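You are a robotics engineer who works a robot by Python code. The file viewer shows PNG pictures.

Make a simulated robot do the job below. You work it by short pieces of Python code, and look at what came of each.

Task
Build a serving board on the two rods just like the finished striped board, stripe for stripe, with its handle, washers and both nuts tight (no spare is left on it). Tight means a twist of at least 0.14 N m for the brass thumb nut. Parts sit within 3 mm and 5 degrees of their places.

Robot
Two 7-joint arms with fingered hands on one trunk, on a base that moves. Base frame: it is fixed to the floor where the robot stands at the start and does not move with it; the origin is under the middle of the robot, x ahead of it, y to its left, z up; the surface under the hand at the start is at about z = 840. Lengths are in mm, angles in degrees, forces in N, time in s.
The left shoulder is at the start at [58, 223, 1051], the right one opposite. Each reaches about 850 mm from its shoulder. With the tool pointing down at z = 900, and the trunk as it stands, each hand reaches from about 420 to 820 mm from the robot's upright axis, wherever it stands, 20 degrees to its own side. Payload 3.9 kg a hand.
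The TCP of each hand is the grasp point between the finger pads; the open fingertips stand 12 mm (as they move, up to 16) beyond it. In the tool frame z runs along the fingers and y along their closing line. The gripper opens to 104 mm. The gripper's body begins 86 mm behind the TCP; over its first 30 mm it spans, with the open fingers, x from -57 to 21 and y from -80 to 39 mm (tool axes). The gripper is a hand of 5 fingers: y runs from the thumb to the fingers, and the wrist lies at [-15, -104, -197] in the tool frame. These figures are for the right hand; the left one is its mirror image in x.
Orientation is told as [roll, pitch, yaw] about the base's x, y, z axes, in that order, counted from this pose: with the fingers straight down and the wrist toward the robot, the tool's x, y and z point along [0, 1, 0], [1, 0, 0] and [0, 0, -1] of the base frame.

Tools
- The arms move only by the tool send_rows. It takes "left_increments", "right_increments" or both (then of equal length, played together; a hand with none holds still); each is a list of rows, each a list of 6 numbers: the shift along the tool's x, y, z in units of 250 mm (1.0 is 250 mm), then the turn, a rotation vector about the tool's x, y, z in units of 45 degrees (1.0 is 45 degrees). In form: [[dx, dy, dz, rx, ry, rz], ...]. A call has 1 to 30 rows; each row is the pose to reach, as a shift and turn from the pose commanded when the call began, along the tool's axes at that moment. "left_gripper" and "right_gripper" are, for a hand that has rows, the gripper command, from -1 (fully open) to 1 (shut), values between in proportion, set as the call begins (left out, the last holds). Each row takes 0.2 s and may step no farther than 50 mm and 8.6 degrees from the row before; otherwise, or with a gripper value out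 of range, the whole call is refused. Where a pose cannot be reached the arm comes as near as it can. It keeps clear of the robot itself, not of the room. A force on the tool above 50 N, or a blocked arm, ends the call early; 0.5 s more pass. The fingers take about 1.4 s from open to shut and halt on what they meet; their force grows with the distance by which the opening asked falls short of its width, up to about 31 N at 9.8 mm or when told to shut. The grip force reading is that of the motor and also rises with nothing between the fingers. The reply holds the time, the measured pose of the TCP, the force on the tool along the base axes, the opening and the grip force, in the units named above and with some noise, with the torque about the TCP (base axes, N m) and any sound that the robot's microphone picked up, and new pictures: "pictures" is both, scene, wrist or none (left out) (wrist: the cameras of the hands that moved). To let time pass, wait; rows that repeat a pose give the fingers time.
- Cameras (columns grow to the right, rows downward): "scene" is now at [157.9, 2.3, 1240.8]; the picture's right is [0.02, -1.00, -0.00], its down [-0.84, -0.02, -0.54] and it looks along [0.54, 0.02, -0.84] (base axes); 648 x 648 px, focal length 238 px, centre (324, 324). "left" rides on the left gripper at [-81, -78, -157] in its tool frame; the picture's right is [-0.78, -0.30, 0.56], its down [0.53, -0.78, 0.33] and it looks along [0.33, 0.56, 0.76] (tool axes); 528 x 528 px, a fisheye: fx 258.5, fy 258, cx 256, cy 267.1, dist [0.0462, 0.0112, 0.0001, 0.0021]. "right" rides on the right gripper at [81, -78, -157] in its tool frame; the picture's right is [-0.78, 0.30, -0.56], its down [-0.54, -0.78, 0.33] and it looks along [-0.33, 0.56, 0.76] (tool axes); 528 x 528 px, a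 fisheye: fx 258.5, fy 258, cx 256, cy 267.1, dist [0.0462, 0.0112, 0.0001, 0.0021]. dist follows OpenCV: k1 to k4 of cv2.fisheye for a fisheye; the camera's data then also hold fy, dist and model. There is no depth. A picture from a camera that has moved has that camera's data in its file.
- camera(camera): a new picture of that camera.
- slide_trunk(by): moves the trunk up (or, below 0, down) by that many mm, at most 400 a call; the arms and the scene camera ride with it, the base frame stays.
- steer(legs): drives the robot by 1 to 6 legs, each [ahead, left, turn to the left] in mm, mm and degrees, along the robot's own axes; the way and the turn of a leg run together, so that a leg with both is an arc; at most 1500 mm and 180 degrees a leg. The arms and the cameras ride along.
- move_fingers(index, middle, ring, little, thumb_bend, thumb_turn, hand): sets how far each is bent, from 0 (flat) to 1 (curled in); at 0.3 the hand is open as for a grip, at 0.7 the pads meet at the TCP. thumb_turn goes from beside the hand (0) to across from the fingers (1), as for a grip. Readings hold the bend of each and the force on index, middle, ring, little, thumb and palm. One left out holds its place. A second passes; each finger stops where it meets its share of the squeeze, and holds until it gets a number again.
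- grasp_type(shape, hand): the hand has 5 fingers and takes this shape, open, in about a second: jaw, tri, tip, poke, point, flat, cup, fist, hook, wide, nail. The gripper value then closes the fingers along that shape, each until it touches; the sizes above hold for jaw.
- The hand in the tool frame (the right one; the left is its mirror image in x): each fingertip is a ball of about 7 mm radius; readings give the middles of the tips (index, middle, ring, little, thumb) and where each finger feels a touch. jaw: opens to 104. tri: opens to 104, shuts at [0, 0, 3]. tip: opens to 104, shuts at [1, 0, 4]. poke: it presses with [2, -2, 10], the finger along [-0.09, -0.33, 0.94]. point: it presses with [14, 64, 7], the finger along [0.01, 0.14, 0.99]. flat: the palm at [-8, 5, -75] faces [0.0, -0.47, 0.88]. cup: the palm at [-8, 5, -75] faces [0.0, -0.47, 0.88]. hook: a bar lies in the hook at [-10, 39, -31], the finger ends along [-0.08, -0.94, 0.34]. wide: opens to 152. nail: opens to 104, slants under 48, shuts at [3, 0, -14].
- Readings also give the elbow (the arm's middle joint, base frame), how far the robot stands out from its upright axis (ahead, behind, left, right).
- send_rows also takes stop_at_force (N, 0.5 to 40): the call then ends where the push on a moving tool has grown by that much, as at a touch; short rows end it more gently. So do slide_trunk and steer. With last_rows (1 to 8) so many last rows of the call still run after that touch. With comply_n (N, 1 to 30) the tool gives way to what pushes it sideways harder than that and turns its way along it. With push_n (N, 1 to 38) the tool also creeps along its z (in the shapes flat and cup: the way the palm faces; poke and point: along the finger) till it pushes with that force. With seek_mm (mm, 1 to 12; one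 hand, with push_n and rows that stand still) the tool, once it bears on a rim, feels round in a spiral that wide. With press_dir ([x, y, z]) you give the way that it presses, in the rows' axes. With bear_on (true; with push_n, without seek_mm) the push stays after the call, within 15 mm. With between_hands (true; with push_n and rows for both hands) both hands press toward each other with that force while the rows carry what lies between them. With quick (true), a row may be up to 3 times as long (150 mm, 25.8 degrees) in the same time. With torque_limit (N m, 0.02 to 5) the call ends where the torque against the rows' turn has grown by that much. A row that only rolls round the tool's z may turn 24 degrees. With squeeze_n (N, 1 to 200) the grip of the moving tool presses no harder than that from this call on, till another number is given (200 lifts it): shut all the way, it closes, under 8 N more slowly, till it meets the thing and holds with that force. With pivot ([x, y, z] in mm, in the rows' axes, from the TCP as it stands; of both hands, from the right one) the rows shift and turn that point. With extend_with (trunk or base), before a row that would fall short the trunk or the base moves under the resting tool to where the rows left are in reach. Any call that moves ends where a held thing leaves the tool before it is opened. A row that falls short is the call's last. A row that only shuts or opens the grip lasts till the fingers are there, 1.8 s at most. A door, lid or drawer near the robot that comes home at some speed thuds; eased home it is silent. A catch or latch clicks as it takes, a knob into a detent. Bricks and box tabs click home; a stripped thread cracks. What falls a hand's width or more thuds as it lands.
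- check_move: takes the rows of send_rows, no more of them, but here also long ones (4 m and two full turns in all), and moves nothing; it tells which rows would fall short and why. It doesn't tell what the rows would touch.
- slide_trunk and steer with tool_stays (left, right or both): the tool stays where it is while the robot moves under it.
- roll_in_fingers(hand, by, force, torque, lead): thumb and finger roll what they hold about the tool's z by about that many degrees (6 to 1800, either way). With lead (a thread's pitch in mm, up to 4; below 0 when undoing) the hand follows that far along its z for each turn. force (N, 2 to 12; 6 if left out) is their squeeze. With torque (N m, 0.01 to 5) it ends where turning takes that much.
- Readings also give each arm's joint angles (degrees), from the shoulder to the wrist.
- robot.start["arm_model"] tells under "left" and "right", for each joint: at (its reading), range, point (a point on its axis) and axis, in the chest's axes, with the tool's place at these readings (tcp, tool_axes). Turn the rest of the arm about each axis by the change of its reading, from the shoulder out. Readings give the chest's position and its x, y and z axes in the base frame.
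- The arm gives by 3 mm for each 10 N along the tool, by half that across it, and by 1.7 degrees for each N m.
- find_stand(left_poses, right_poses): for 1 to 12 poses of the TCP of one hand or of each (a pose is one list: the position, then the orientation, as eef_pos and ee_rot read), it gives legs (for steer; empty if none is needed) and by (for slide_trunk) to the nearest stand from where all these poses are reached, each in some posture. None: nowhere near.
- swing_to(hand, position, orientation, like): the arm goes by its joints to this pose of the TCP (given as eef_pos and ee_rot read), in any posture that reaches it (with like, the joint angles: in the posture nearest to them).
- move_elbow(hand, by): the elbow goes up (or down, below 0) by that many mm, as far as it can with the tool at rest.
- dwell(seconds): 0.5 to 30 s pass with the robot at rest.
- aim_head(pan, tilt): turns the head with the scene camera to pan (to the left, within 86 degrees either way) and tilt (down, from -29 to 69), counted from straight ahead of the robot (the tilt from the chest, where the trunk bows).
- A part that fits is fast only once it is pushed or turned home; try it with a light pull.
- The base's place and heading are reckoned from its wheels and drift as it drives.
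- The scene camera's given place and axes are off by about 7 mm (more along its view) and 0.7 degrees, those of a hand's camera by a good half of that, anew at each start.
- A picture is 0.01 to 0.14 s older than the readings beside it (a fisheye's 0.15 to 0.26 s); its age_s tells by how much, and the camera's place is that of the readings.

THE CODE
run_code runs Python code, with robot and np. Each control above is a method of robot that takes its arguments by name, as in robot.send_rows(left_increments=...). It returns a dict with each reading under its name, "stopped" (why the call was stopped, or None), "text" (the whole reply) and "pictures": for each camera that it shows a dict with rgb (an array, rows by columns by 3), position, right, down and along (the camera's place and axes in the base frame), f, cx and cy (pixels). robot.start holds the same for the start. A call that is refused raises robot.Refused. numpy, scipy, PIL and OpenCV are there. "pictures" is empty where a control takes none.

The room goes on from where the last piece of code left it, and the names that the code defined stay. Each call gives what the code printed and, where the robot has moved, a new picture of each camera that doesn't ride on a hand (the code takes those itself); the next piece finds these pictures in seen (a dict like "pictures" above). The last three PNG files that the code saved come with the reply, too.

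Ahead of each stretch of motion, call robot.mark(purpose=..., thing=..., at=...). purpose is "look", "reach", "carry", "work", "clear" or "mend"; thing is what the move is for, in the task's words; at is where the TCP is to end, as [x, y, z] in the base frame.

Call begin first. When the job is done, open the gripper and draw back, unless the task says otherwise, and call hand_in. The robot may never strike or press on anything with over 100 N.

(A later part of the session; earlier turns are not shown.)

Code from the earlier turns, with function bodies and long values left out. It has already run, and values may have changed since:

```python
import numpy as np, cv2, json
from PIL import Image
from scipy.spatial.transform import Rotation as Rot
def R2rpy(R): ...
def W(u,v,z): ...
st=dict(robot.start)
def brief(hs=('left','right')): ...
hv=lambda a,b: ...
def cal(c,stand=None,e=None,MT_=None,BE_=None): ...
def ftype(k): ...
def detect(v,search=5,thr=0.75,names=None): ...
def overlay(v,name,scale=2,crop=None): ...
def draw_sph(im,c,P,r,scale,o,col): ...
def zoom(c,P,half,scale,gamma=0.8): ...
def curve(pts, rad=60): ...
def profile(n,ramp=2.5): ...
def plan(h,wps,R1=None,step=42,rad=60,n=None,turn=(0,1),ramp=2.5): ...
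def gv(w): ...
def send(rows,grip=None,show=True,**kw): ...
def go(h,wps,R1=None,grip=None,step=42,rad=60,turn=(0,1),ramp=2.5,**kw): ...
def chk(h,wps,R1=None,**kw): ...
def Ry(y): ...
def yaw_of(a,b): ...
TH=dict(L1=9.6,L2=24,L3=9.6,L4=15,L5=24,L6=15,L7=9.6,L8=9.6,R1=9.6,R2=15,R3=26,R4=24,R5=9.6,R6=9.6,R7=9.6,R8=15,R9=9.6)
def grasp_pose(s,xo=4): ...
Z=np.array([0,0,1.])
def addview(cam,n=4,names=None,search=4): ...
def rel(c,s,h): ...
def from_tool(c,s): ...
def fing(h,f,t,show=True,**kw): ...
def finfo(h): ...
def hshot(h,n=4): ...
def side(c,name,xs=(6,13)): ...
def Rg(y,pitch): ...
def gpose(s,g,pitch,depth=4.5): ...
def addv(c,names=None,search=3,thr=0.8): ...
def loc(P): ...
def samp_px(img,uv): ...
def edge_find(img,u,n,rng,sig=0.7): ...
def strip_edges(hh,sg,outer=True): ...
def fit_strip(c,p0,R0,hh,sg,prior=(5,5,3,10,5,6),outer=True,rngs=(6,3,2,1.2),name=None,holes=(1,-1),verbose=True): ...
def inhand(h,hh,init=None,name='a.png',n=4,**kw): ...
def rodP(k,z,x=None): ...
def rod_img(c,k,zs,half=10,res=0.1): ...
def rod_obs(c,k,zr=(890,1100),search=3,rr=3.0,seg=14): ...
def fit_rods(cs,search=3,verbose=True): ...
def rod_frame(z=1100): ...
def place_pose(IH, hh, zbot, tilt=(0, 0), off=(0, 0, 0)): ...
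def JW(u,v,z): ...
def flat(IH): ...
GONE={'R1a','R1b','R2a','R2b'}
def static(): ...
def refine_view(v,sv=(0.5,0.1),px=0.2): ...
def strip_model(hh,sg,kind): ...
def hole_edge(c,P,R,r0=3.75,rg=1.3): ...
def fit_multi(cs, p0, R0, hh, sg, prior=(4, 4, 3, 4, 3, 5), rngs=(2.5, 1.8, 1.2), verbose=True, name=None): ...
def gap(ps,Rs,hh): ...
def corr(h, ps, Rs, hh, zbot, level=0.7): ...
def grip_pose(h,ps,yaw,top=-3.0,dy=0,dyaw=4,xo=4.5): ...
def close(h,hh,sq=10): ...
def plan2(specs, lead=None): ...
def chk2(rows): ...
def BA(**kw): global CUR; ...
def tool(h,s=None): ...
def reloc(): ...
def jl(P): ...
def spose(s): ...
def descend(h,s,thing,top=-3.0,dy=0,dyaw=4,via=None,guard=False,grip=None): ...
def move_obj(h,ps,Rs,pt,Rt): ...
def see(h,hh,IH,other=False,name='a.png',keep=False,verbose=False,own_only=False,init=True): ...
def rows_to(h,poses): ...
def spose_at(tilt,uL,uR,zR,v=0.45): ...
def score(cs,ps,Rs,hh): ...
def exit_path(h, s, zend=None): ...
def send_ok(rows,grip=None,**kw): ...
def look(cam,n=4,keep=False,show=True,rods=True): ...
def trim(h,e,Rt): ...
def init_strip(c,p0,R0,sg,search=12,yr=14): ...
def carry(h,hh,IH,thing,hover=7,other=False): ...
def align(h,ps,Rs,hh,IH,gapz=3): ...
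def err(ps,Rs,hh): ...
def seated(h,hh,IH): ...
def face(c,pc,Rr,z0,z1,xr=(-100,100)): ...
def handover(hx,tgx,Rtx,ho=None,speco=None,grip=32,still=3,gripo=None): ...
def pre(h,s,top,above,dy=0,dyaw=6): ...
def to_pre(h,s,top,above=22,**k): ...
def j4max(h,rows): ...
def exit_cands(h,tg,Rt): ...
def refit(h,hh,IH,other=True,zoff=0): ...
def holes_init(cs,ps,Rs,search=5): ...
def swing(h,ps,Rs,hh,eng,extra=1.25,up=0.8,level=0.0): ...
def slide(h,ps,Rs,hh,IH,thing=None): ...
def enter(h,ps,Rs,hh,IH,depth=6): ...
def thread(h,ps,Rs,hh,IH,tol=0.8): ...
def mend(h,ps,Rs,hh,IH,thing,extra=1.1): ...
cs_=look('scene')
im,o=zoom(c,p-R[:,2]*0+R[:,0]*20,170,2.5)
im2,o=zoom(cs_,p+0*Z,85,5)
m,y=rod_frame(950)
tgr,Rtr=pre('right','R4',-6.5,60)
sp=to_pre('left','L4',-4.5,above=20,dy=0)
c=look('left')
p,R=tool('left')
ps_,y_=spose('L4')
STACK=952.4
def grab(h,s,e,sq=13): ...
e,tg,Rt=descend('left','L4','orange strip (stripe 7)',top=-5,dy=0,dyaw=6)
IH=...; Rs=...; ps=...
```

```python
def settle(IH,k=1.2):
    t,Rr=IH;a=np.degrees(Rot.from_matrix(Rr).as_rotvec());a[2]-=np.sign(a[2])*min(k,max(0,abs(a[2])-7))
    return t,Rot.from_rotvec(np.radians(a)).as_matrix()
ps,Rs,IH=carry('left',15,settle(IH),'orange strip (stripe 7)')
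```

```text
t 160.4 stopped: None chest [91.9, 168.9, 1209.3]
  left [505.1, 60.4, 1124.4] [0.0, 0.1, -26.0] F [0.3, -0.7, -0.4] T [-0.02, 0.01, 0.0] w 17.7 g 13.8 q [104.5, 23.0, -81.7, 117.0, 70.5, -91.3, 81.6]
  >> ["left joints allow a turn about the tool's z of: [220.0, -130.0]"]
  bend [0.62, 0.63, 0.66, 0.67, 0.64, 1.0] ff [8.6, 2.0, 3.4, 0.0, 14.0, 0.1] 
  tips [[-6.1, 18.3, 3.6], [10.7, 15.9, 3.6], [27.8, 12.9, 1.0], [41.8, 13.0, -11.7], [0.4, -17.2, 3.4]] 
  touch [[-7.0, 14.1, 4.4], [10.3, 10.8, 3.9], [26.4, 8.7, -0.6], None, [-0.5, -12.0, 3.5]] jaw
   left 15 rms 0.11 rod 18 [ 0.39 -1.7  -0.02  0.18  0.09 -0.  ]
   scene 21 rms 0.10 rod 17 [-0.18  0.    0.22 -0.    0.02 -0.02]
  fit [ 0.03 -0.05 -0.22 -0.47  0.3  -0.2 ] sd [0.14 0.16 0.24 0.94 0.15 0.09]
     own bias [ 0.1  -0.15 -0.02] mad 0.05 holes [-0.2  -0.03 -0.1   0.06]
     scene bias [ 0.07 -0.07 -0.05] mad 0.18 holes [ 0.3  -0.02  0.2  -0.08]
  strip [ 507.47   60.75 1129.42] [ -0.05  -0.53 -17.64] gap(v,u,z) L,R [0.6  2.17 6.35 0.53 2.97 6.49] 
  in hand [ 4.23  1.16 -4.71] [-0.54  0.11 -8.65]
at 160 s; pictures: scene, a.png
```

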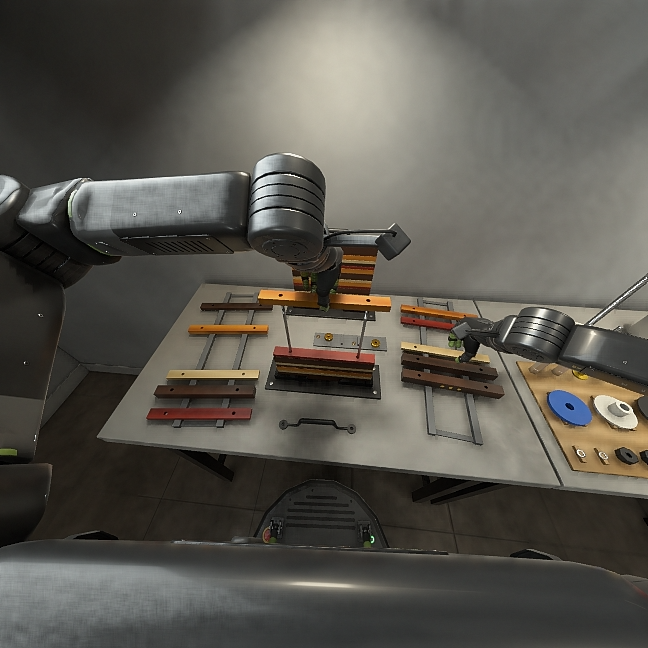

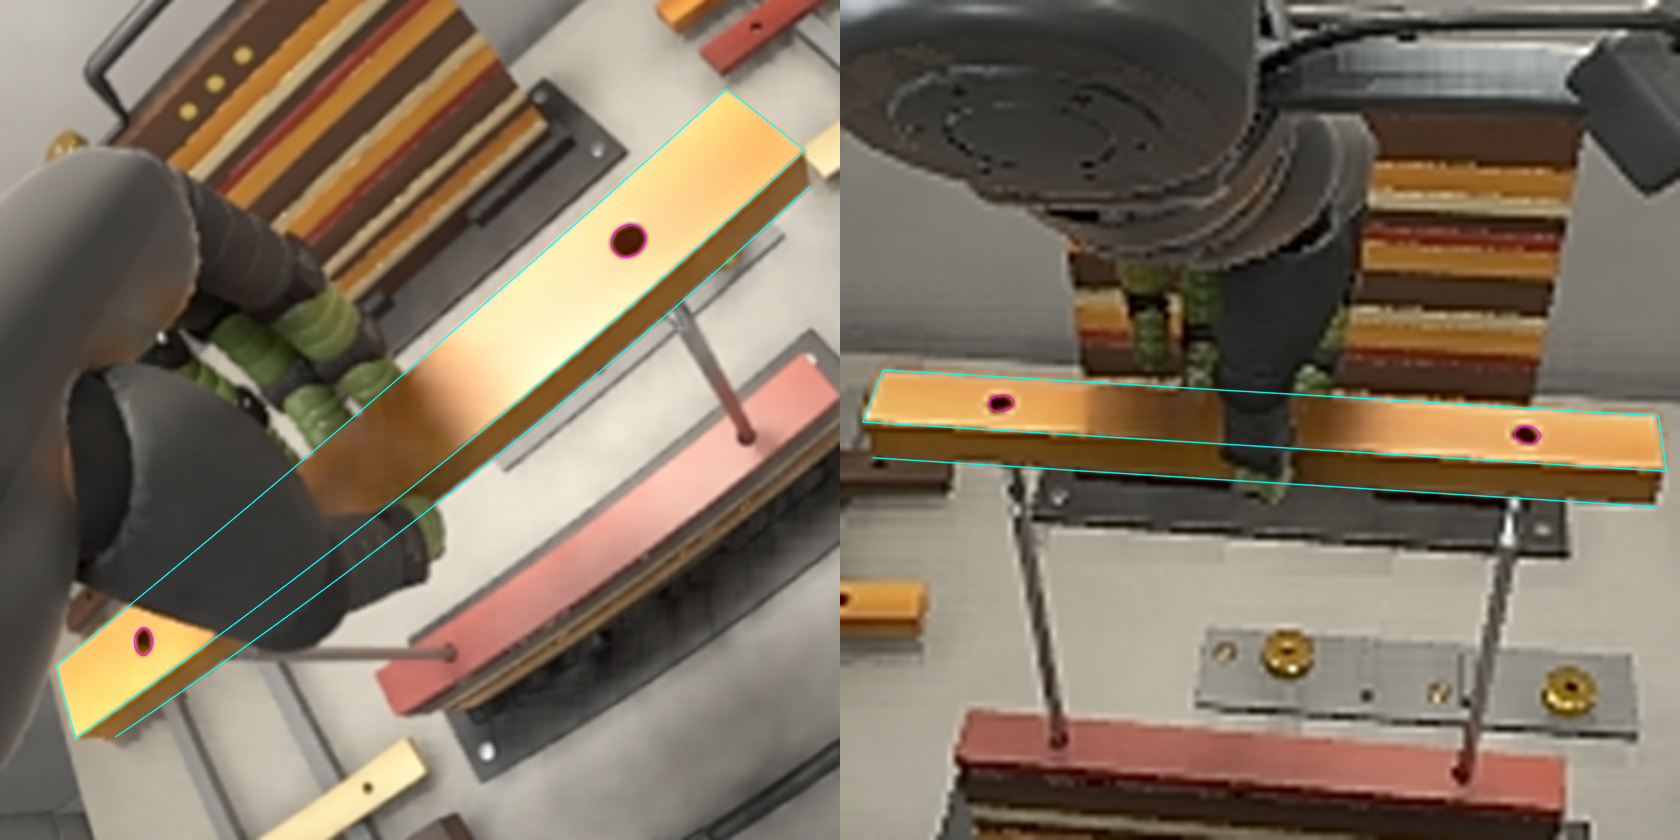

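```python
def thread(h,ps,Rs,hh,IH,thing):
    ok=False
    if err(ps,Rs,hh)>=1.0: ps,Rs,IH=align(h,ps,Rs,hh,IH);print('err',err(ps,Rs,hh))
    if err(ps,Rs,hh)>=1.8: ps,Rs,IH=align(h,ps,Rs,hh,IH,gapz=2);print('err',err(ps,Rs,hh))
    if err(ps,Rs,hh)<1.8: ps,Rs,IH,ok=enter(h,ps,Rs,hh,IH)
    return ps,Rs,IH,ok
ps,Rs,IH,ok=thread('left',ps,Rs,15,IH,'')
```

```text
left 20 rms 0.12 rod 17 [-0.19  0.6  -0.19  0.19  0.03  0.  ]
  strip [ 504.43   62.07 1126.57] [  0.01  -0.83 -17.63] gap(v,u,z) L,R [ 0.93 -1.05  3.58  0.86 -0.23  3.56] 
  in hand [ 4.14  1.17 -4.76] [-0.8   0.15 -8.65]
err 1.4016820410910111
t 162.7 stopped: None chest [92.0, 169.0, 1209.3]
  left [501.3, 58.0, 1112.0] [0.0, 0.0, -26.6] F [0.2, -0.6, -1.3] T [0.0, -0.01, -0.02] w 17.7 g 14.0 q [103.3, 23.0, -82.5, 118.2, 69.1, -90.8, 82.4]
  >> ["left joints allow a turn about the tool's z of: [220.0, -130.0]"]
   left 21 rms 0.13 rod 17 [-1.75 -0.34  0.49 -0.    0.09 -0.01]
  fit [-0.03  0.01  0.02 -0.23  0.04 -0.04] sd [0.13 0.16 0.22 1.01 0.15 0.09]
     own bias [ 0.1  -0.3  -0.02] mad 0.12 holes [-0.   -0.18  0.02  0.06]
     scene bias [-0.02 -0.04  0.01] mad 0.14 holes [-0.02 -0.   -0.08 -0.05]
  strip [ 504.39   60.96 1117.09] [  0.07  -0.41 -17.99] gap(v,u,z) L,R [-0.12 -0.37 -5.81 -0.19 -0.54 -6.01] 
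  in hand [ 4.08  1.28 -4.55] [-0.45  0.18 -8.8 ]
  ENTER ok dtilt 0.05
at 163 s; pictures: scene, a.png
```

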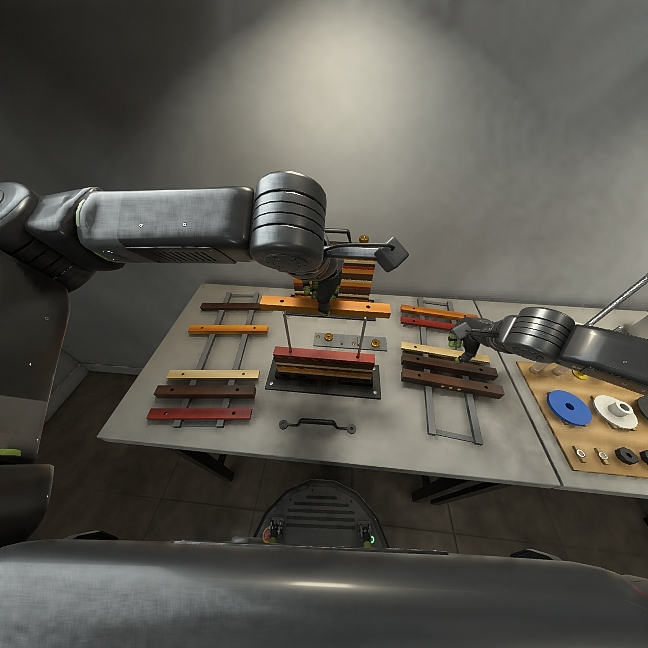

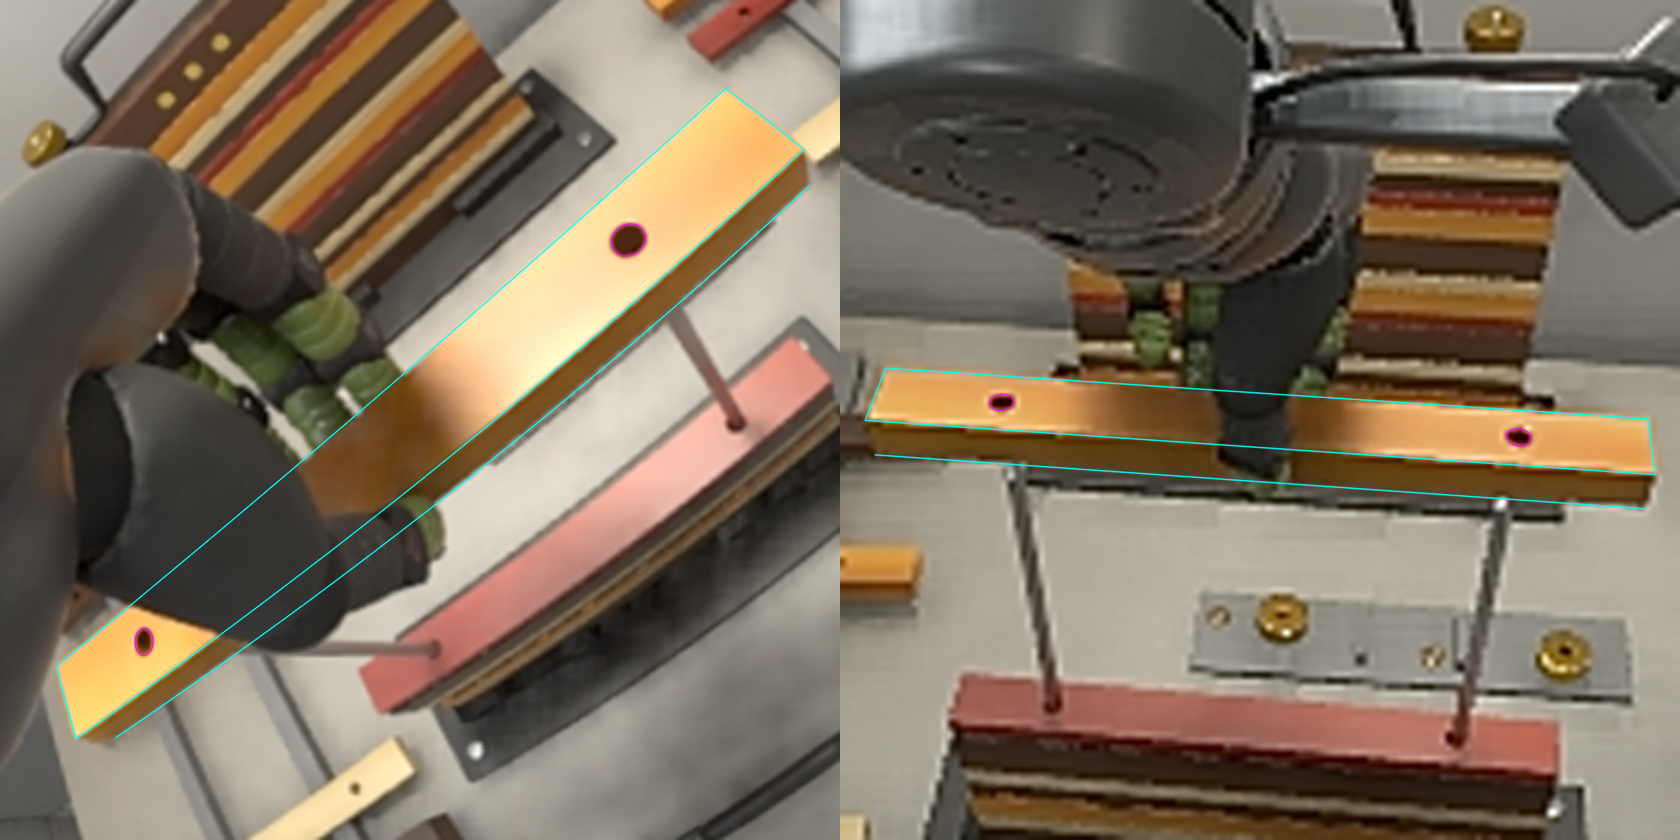

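```python
def inhand(h,hh,IH):
    sg=1 if h=='right' else -1
    c=look(h,show=False);p,R=tool(h)
    ps,Rs=fit_multi([(c,'own')],p+R@IH[0],R@IH[1],hh,sg,name='a.png',verbose=False,prior=(1.5,1.5,2,2,3,2),rngs=(4,2.5,1.8,1.2))
    I2=(R.T@(ps-p),R.T@Rs);d=np.degrees(Rot.from_matrix(IH[1].T@I2[1]).as_rotvec())
    print('  inhand shift',I2[0]-IH[0],'turn',d);return ps,Rs,I2,(abs(d[1])<1.6 and abs((I2[0]-IH[0])[2])<1.8)
def slide(h,ps,Rs,hh,IH,thing=None):
    zb=(ps+Rs[:,2]*hh)[2];dz=zb-STACK
    p,R=corr(h,ps,Rs,hh,zb,level=0.7);p0,R0=tool(h);p=p0+(p-p0)*[.8,.8,1]
    if thing: robot.mark(purpose='carry',thing=thing,at=(p-dz*Z).round(1).tolist())
    if zb>1082 and STACK<1070:
        d1=zb-1079;n=int(np.ceil(d1/5))
        r=send({h:rows_to(h,[(p-z*Z,R) for z in np.linspace(0,d1,n+1)[1:]])},stop_at_force=2.2,show=False)
        a,b,I2,ok=inhand(h,hh,IH)
        if r['stopped'] or not ok: brief([h]);print('CHECK at step');return None
        dz-=d1
    else:
        if dz<=16:
            r=send({h:rows_to(h,[(p-z*Z,R) for z in np.arange(4,dz+8,4)])},stop_at_force=2.5)
            return seated(h,hh,IH)
    if dz>16:
        p,R=tool(h)
        r=send({h:plan(h,[p-(dz-7)*Z],step=22,ramp=1.6)},show=False)
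        if r['stopped'] or abs(st[h+'_wrist_force'][2])>3.5: brief([h]);print('CHECK');return None
        dz=7
    p,R=tool(h);r=go(h,[p-(dz+7)*Z],step=4,ramp=1,stop_at_force=2.5)
    return seated(h,hh,IH)
res=slide('left',ps,Rs,15,IH,'orange strip (stripe 7)');finfo('left')
```

```text
inhand shift [-0.54 -0.03  0.24] turn [-0.73  0.31  0.14]
t 164.3 stopped: stopped in row 5 (left hand): the force on the tool changed by as much as was asked; the commanded pose now lies on the row's line, as far along as the tool got chest [92.1, 168.5, 1208.5]
  left [503.5, 57.8, 1095.3] [-0.1, 0.6, -26.5] F [0.0, 0.6, 1.1] T [0.01, 0.01, 0.03] w 16.6 g 14.0 q [102.3, 22.9, -84.4, 118.5, 67.7, -89.5, 83.3]
CHECK at step
  bend [0.62, 0.63, 0.66, 0.67, 0.64, 1.0] ff [8.6, 1.5, 3.8, 0.1, 13.9, 0.1] 
  tips [[-6.8, 16.9, 4.6], [10.7, 15.9, 3.6], [26.7, 13.1, -0.6], [41.8, 13.0, -11.7], [0.4, -17.2, 3.4]] 
  touch [[-6.0, 13.3, 4.2], [10.1, 10.5, 4.2], [26.9, 7.9, -0.4], None, [-0.6, -13.2, 2.7]] jaw
at 164 s; pictures: scene, a.png
```

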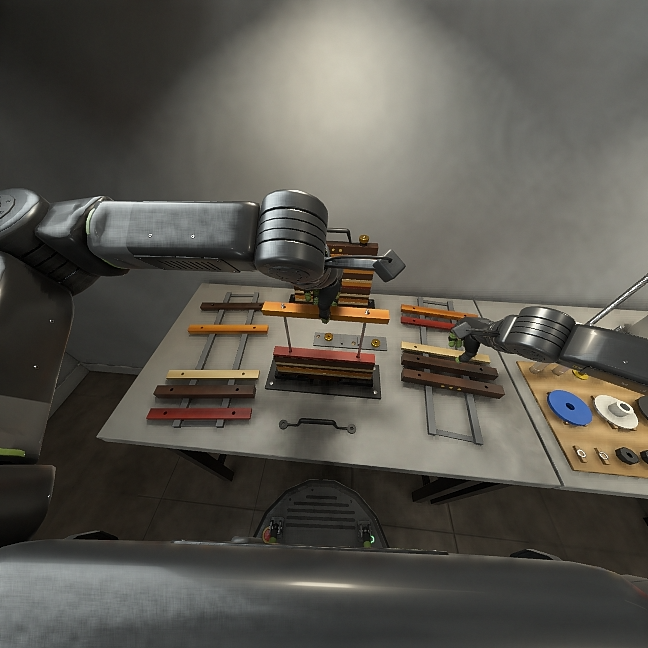

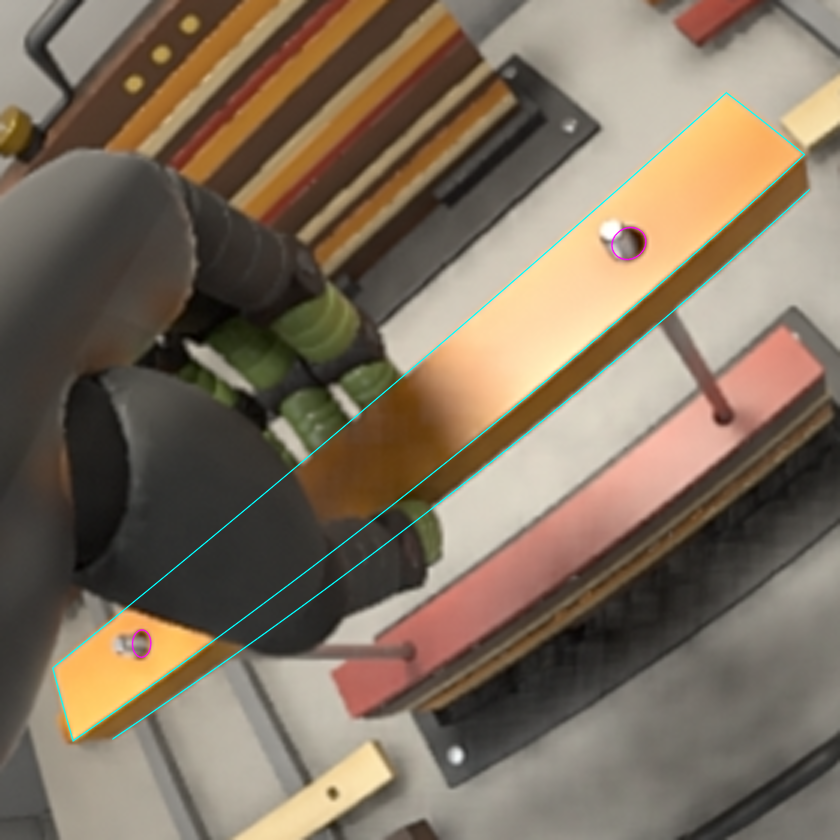

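```python
ps,Rs,IH,cs=refit('left',15,IH,other=False)
print(tool('left')[0])
```

```text
left 20 rms 0.13 rod 17 [ 0.25  0.4  -0.67  0.08  0.08  0.  ]
  fit [-0.01 -0.03 -0.04 -0.15  0.   -0.  ] sd [0.18 0.31 0.49 1.17 0.17 0.09]
     own bias [-0.3  -0.02 -0.  ] mad 0.06 holes [-0.68 -0.08]
     scene bias [-0.05 -0.2  -0.08] mad 0.11 holes []
  strip [ 503.75   60.25 1100.9 ] [ -0.12  -1.67 -18.28] gap(v,u,z) L,R [ -1.05  -0.01 -22.26  -1.11  -1.02 -21.93] 
  in hand [ 3.96  0.48 -5.45] [-2.26  0.15 -8.44]
[ 501.48   56.94 1095.47]
at 164 s; pictures: a.png
```

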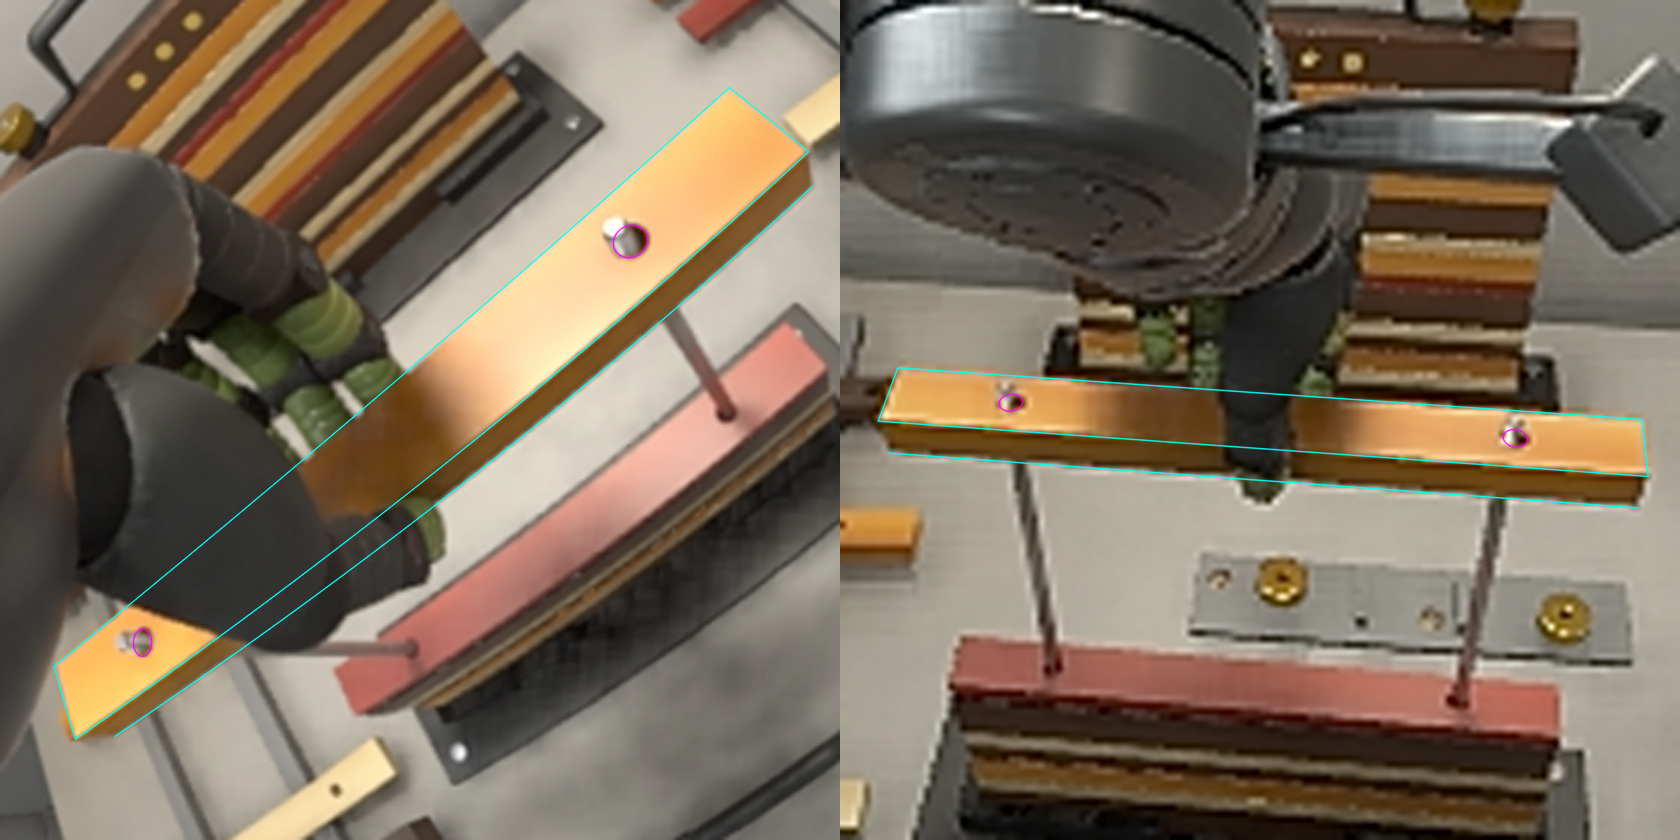

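```python
def slide(h,ps,Rs,hh,IH,thing=None,gain=0.8):
    zb=(ps+Rs[:,2]*hh)[2];dz=zb-STACK
    p,R=corr(h,ps,Rs,hh,zb,level=0.7);p0,R0=tool(h);p=p0+(p-p0)*[gain,gain,1]
    if thing: robot.mark(purpose='carry',thing=thing,at=(p-dz*Z).round(1).tolist())
    if zb>1082 and STACK<1070:
        d1=zb-1079;n=int(np.ceil(d1/5));zs=np.linspace(0,d1,n+1)[(0 if zb<1090 else 1):]
        r=send({h:rows_to(h,[(p-z*Z,R) for z in zs])},stop_at_force=2.2,show=False)
        a,b,I2,ok=inhand(h,hh,IH)
        if r['stopped'] or not ok: brief([h]);print('CHECK at step');return None
        dz-=d1
    elif dz<=16 or STACK>=1070:
        r=send({h:rows_to(h,[(p-z*Z,R) for z in np.arange(4,dz+8,4)])},stop_at_force=2.5)
        return seated(h,hh,IH)
    if dz>16:
        p,R=tool(h)
        r=send({h:plan(h,[p-(dz-7)*Z],step=22,ramp=1.6)},show=False)
        if r['stopped'] or abs(st[h+'_wrist_force'][2])>3.5: brief([h]);print('CHECK');return None
        dz=7
    p,R=tool(h);r=go(h,[p-(dz+7)*Z],step=4,ramp=1,stop_at_force=2.5)
    return seated(h,hh,IH)
res=slide('left',ps,Rs,15,IH,'orange strip (stripe 7)',gain=1.0);finfo('left')
```

```text
inhand shift [-0.03  0.2   0.87] turn [ 0.36 -0.08  0.47]
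t 168.6 stopped: stopped in row 4 (left hand): the force on the tool changed by as much as was asked; the commanded pose now lies on the row's line, as far along as the tool got chest [91.2, 168.1, 1210.7]
  left [505.0, 58.9, 961.8] [-0.1, 1.2, -26.0] F [0.1, -0.8, 1.1] T [-0.02, -0.01, -0.03] w 17.0 g 14.6 q [88.0, 23.0, -96.4, 119.6, 47.8, -82.8, 89.5]
  >> ["left joints allow a turn about the tool's z of: [230.0, -100.0]", "stopped in row 4 (left hand): the force on the tool changed by as much as was asked; the commanded pose now lies on the row's line, as far along as the tool got"]
   left 19 rms 0.14 rod 0 [-0.2  -0.02 -0.7   0.11  0.02 -0.07]
  seated top 967.4 expected 967.4 [  0.05  -0.22 -18.34] TCP z 962.5 in hand [ 3.98  0.75 -4.99]
  bend [0.62, 0.63, 0.66, 0.67, 0.64, 1.0] ff [8.9, 1.7, 3.2, 0.0, 13.8, 0.0] 
  tips [[-6.8, 16.9, 4.6], [10.7, 15.9, 3.6], [27.1, 12.7, 0.1], [41.8, 13.0, -11.7], [0.4, -17.2, 3.4]] 
  touch [[-7.4, 12.9, 4.0], [9.6, 11.1, 3.7], [27.9, 8.6, 0.3], None, [0.4, -11.8, 3.3]] jaw
at 169 s; pictures: scene, a.png
```

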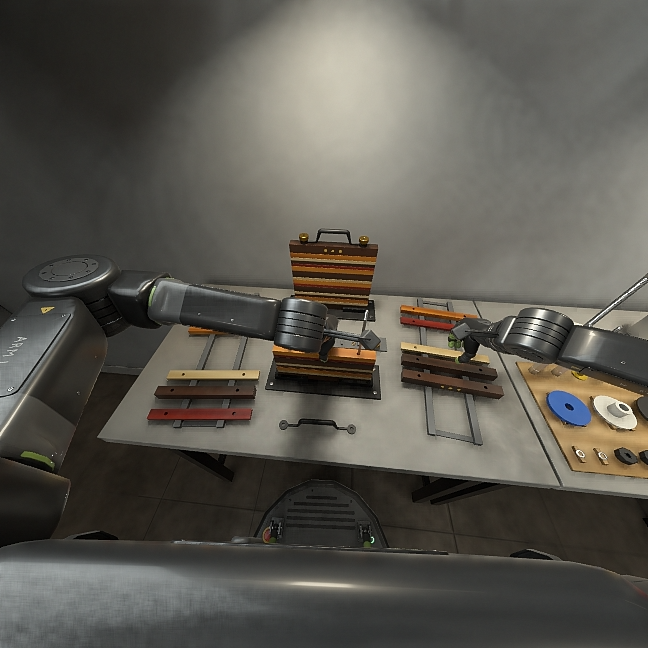

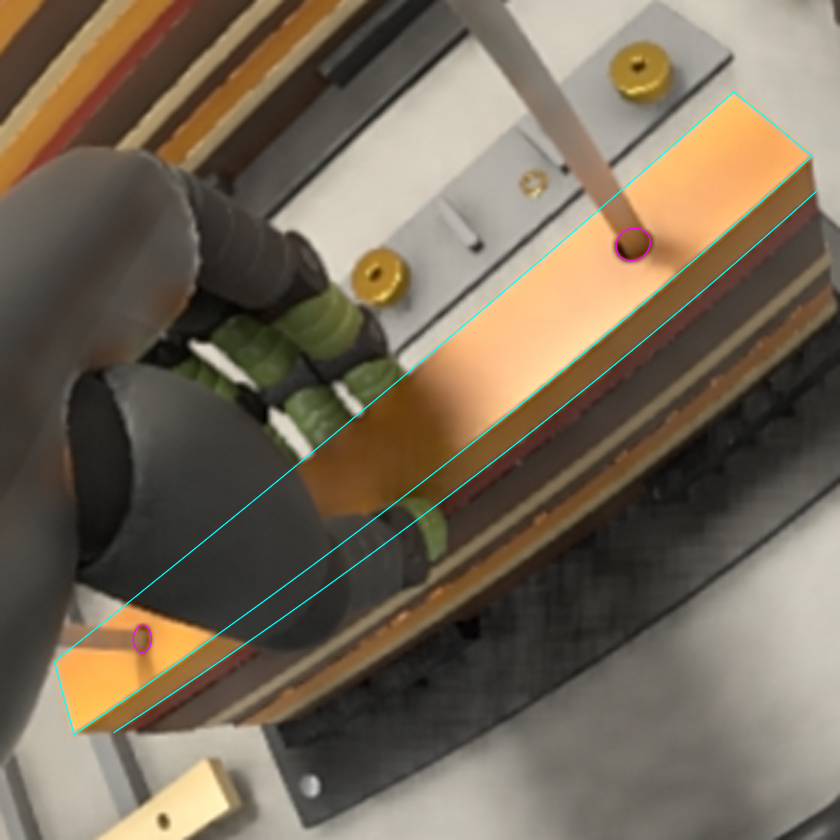

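```python
STACK=967.4
tgl,Rtl=pre('left','L3',-2.0,30,dy=-2.3)
robot.mark(purpose='reach',thing='cream strip (stripe 8)',at=(tgl-30*Z).round(1).tolist())
r=handover('left',tgl,Rtl,grip=30)
c=look('left');p,R=tool('left');ps_,y_=spose('L3');print(R.T@(ps_-p),R2rpy(R),y_);finfo('left')
im,o=zoom(c,ps_,150,3);Image.fromarray(im).save('a.png')
```

```text
exit path 0 22
t 174.6 stopped: None chest [90.7, 171.5, 1214.2]
  left [569.0, 340.7, 890.4] [0.1, 0.0, -18.4] F [-0.5, 1.1, -0.1] T [0.0, 0.04, 0.03] w 26.4 g 0.0 q [67.0, 74.6, -90.5, 127.2, 35.5, -55.5, 66.2]
  >> ["left joints allow a turn about the tool's z of: [220.0, -110.0]"]
   left 10 rms 0.18 rod 0 [-0.62  0.64  0.26  0.07 -0.02  0.07]
[ 5.19 -2.75 27.95] [  0.14  -0.04 -18.64] -12.529561336935005
  bend [0.58, 0.58, 0.59, 0.59, 0.6, 1.0] ff [0.1, 0.0, 0.1, 0.0, 0.0, 0.0] 
  tips [[-5.9, 22.1, 4.3], [10.8, 23.8, 3.9], [27.2, 22.1, 0.5], [41.3, 24.4, -11.5], [-0.7, -23.0, 3.7]] 
  touch None jaw
at 175 s; pictures: scene, a.png
```

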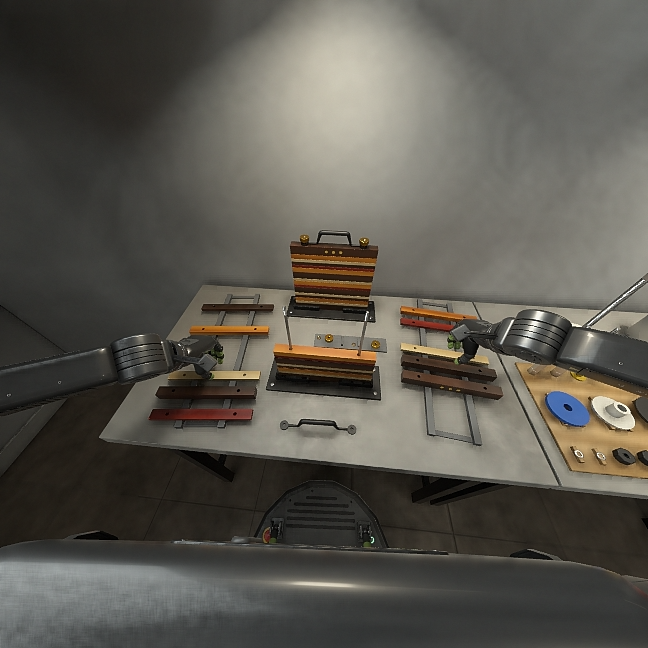

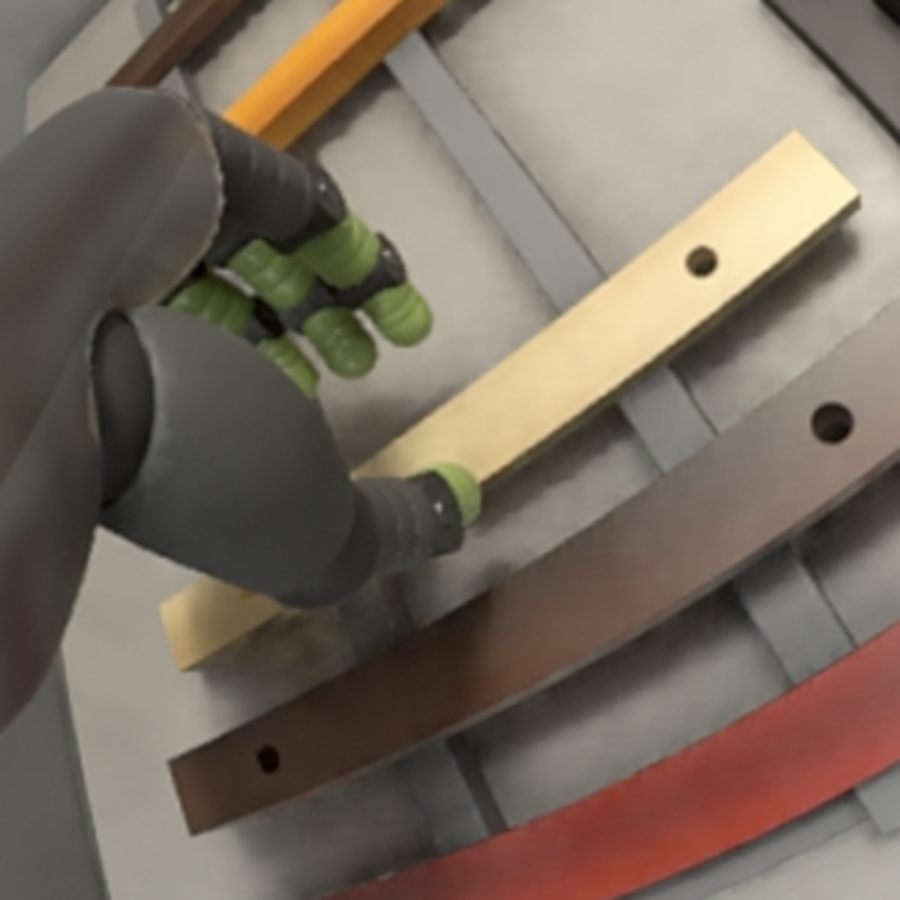

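```python
e,tg,Rt=descend('left','L3','cream strip (stripe 8)',top=-2.0,dy=-2.0,dyaw=6,guard=True)
if np.linalg.norm(e)<1.6 and abs(e[2])<0.9: ps,Rs,IH=grab('left','L3',e,sq=13)
```

```text
t 176.3 stopped: None chest [91.7, 170.7, 1210.7]
  left [569.7, 342.8, 860.1] [0.1, 0.0, -18.4] F [0.6, 0.1, 0.1] T [0.03, 0.0, 0.0] w 26.4 g 0.1 q [67.8, 73.3, -96.3, 125.1, 30.5, -52.5, 70.0]
  >> ["left joints allow a turn about the tool's z of: [30.0, -110.0]"]
  bend [0.58, 0.58, 0.59, 0.59, 0.6, 1.0] ff [0.0, 0.1, 0.0, 0.0, 0.0, 0.1] 
  tips [[-5.9, 22.1, 4.3], [10.8, 23.8, 3.9], [27.2, 22.1, 0.5], [41.3, 24.4, -11.5], [-0.7, -23.0, 3.7]] 
  touch None jaw
   left 8 rms 0.14 rod 0 [ 0.32 -1.   -2.24  0.03 -0.03  0.15]
  off target (x,y,z tool) [-0.89  0.23 -1.57] [0.01 0.19 0.15]
at 176 s; pictures: scene
```

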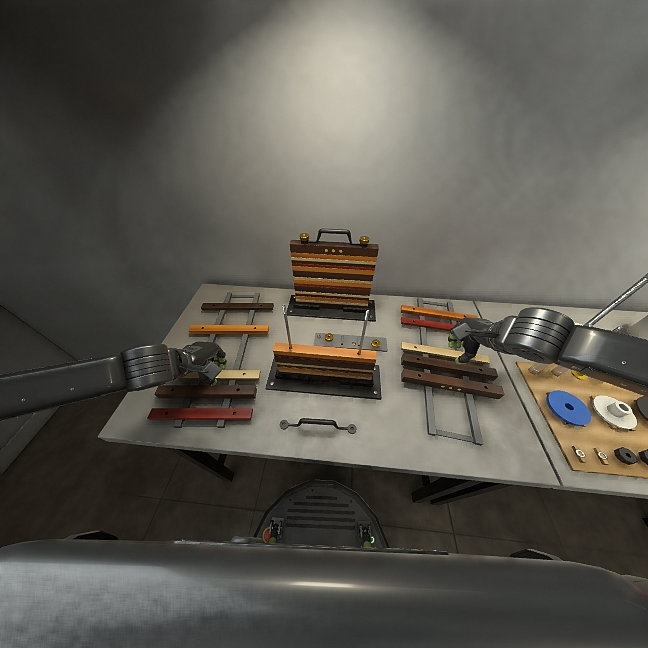

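```python
ps,Rs,IH=grab('left','L3',e,sq=13)
```

```text
t 177.6 stopped: None chest [91.7, 170.7, 1210.7]
  left [569.8, 342.8, 860.4] [0.1, 0.0, -18.4] F [-1.2, 0.6, 0.3] T [0.04, 0.0, -0.01] w 16.1 g 13.1 q [67.8, 73.4, -96.2, 125.2, 30.4, -52.5, 70.0]
  >> ["left joints allow a turn about the tool's z of: [30.0, -110.0]"]
  bend [0.62, 0.63, 0.65, 0.68, 0.64, 1.0] ff [8.8, 3.2, 2.3, 0.0, 14.1, 0.0] 
  tips [[-5.5, 17.1, 4.5], [11.3, 15.1, 4.2], [28.4, 13.5, -0.2], [41.7, 12.7, -12.6], [-0.8, -17.0, 3.2]] 
  touch [[-7.1, 12.8, 3.4], [11.4, 10.2, 3.5], [26.9, 9.0, 0.1], None, [0.6, -12.6, 3.1]] jaw
   left 8 rms 0.15 rod 0 [ 1.32 -0.52 -0.81  0.03 -0.06  0.06]
  strip [571.21 345.34 862.25] [  0.22   0.05 -10.24] gap(v,u,z) L,R [ 290.32  -35.23 -255.04  291.69  -13.83 -255.65] 
  in hand [ 5.27  0.96 -1.65] [ 0.11  0.05 -8.37]
at 178 s; pictures: scene, a.png
```

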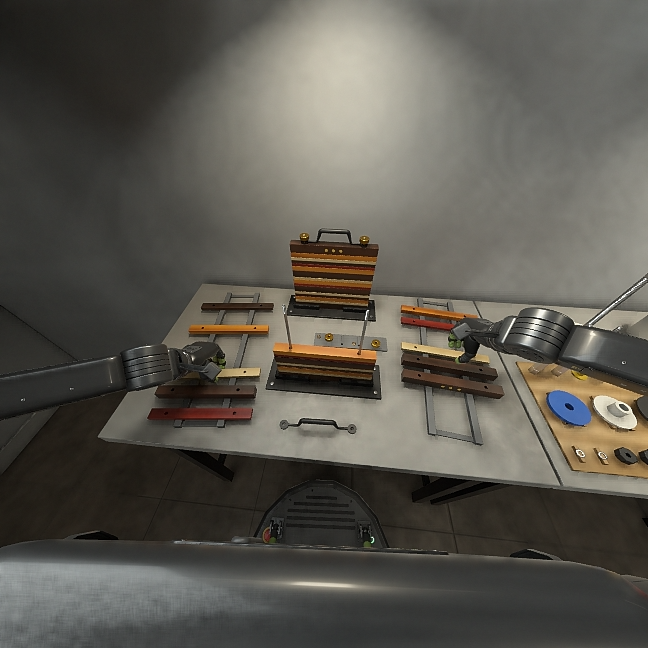

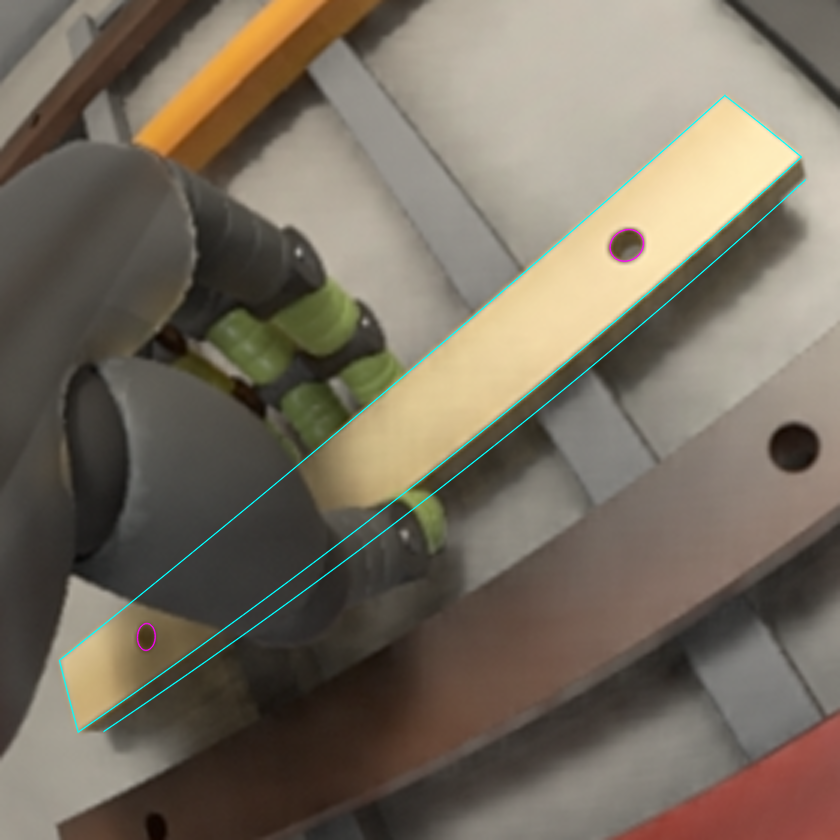

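```python
HH=9.2
ps,Rs,IH=carry('left',HH,settle(IH,0.6),'cream strip (stripe 8)')
if gap(ps,Rs,HH)[:,2].min()>3 and err(ps,Rs,HH)<6: ps,Rs,IH,ok=thread('left',ps,Rs,HH,IH,'')
```

```text
t 182.2 stopped: None chest [92.5, 167.8, 1211.6]
  left [504.7, 60.1, 1125.6] [-0.4, -0.1, -25.5] F [0.6, 0.8, -0.7] T [-0.04, -0.02, 0.03] w 15.6 g 12.6 q [103.6, 23.2, -81.3, 117.6, 69.8, -91.9, 82.4]
  >> ["left joints allow a turn about the tool's z of: [220.0, -130.0]"]
  bend [0.62, 0.64, 0.66, 0.68, 0.64, 1.0] ff [7.3, 2.8, 3.3, 0.0, 13.3, 0.0] 
  tips [[-5.5, 17.1, 4.5], [11.3, 15.1, 4.2], [28.4, 13.5, -0.2], [41.7, 12.7, -12.6], [1.0, -17.7, 3.1]] 
  touch [[-7.7, 12.2, 3.8], [10.8, 11.4, 3.6], [27.2, 8.3, 0.4], None, [1.4, -13.2, 3.4]] jaw
   left 18 rms 0.13 rod 13 [ 1.47  0.82  1.02  0.02 -0.01  0.06]
   scene 19 rms 0.11 rod 14 [-0.32 -0.01  0.02 -0.    0.03 -0.02]
  fit [ 0.16 -0.18 -0.53 -1.19 -0.13  0.26] sd [0.16 0.19 0.31 1.2  0.17 0.1 ]
     own bias [ 0.03 -0.24  0.04] mad 0.07 holes [-0.33 -0.04 -0.11  0.1 ]
     scene bias [ 0.36 -0.63 -0.88] mad 0.16 holes [0.21 0.5  0.21 0.4 ]
  strip [ 505.87   64.84 1125.92] [ -0.45  -1.15 -19.2 ] gap(v,u,z) L,R [ 3.91  1.63  8.09  3.89 -1.95  9.35] 
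  in hand [ 6.28  0.25 -2.18] [-1.09 -0.01 -6.51]
   left 18 rms 0.16 rod 14 [ 0.47 -0.32 -0.42  0.01  0.03 -0.01]
  strip [ 504.53   60.96 1120.16] [ -0.07  -0.42 -17.53] gap(v,u,z) L,R [-0.11 -0.91  2.87 -0.17  0.18  3.05] 
  in hand [ 5.85  0.29 -2.14] [-1.02 -0.14 -6.93]
err 0.9132297366461657
t 184.5 stopped: None chest [92.5, 167.7, 1211.6]
  left [503.5, 56.9, 1108.9] [0.1, 0.6, -24.3] F [0.9, 0.7, -0.8] T [-0.02, -0.01, -0.01] w 14.7 g 13.2 q [102.4, 21.9, -82.7, 117.4, 68.4, -92.4, 84.4]
  >> ["left joints allow a turn about the tool's z of: [220.0, -130.0]"]
   left 17 rms 0.13 rod 13 [-0.69 -0.17 -0.64  0.03  0.04 -0.01]
  fit [ 0.    0.    0.    0.02 -0.   -0.  ] sd [0.13 0.16 0.25 1.04 0.15 0.09]
     own bias [ 0.07 -0.01 -0.  ] mad 0.09 holes [-0.12 -0.12 -0.1   0.01]
     scene bias [ 0.08 -0.13 -0.04] mad 0.13 holes [-0.07  0.09 -0.01  0.08]
  strip [ 505.08   61.4  1111.82] [  0.04  -0.14 -17.64] gap(v,u,z) L,R [ 0.5  -0.41 -5.33  0.44  0.39 -5.43] 
  in hand [ 5.82  0.37 -2.04] [-0.73 -0.04 -6.85]
  ENTER ok dtilt 0.12
at 185 s; pictures: scene, a.png
```

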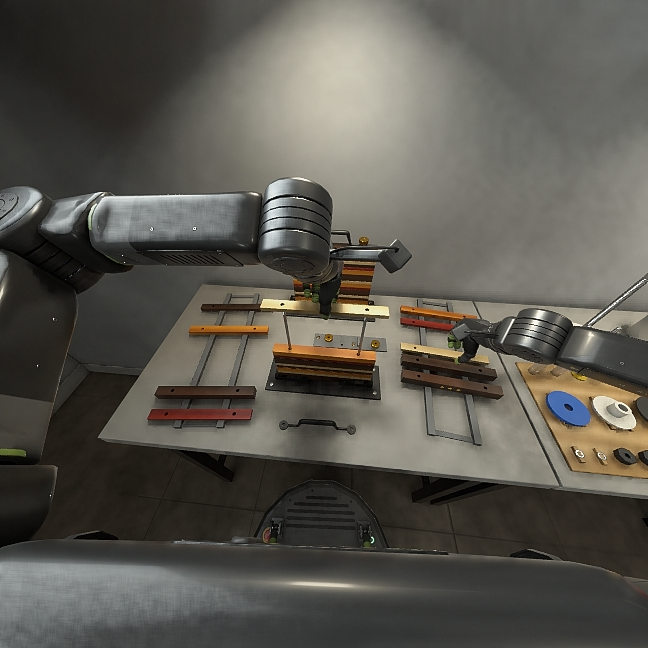

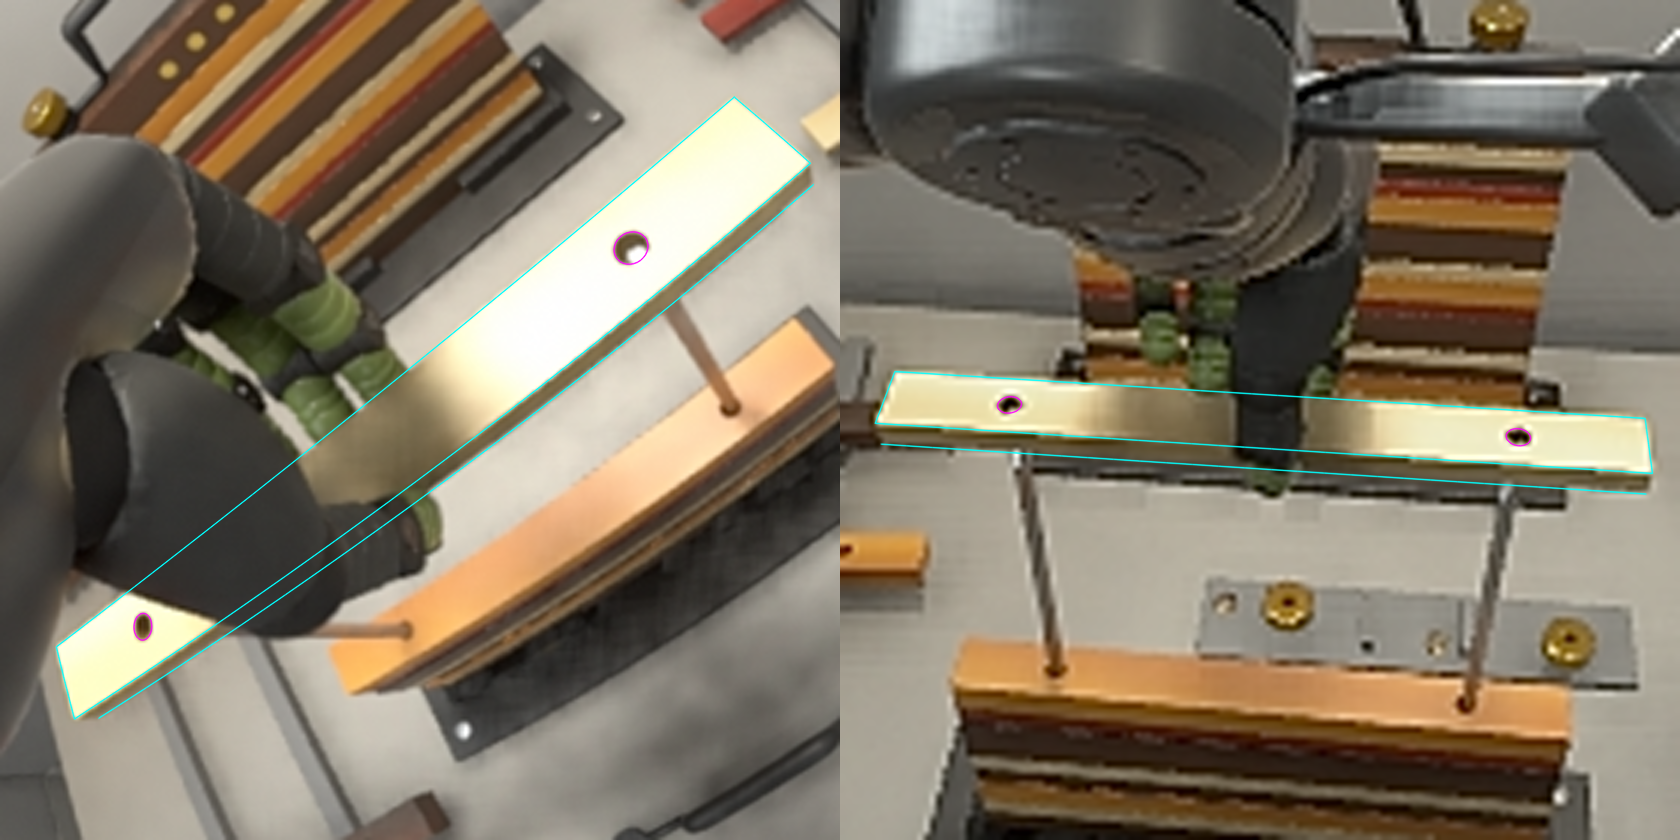

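```python
res=slide('left',ps,Rs,HH,IH,'cream strip (stripe 8)',gain=0.6);finfo('left')
```

```text
inhand shift [-0.04 -0.33 -0.26] turn [-0.34  0.03 -0.32]
t 186.2 stopped: stopped in row 5 (left hand): the force on the tool changed by as much as was asked; the commanded pose now lies on the row's line, as far along as the tool got chest [92.3, 168.9, 1210.7]
  left [502.6, 56.2, 1092.3] [0.1, 0.6, -24.8] F [0.0, -0.3, 0.4] T [0.02, 0.01, -0.03] w 14.7 g 12.9 q [101.4, 21.9, -84.8, 118.1, 66.5, -90.7, 85.2]
CHECK at step
  bend [0.62, 0.63, 0.66, 0.68, 0.64, 1.0] ff [7.2, 2.7, 3.5, 0.0, 13.6, 0.0] 
  tips [[-5.5, 17.1, 4.5], [11.3, 15.1, 4.2], [27.1, 12.9, 0.2], [41.7, 12.7, -12.6], [0.3, -18.7, 3.3]] 
  touch [[-6.8, 12.9, 4.0], [10.1, 9.5, 4.1], [26.7, 7.7, -0.8], None, [0.3, -12.6, 2.3]] jaw
at 186 s; pictures: scene, a.png
```

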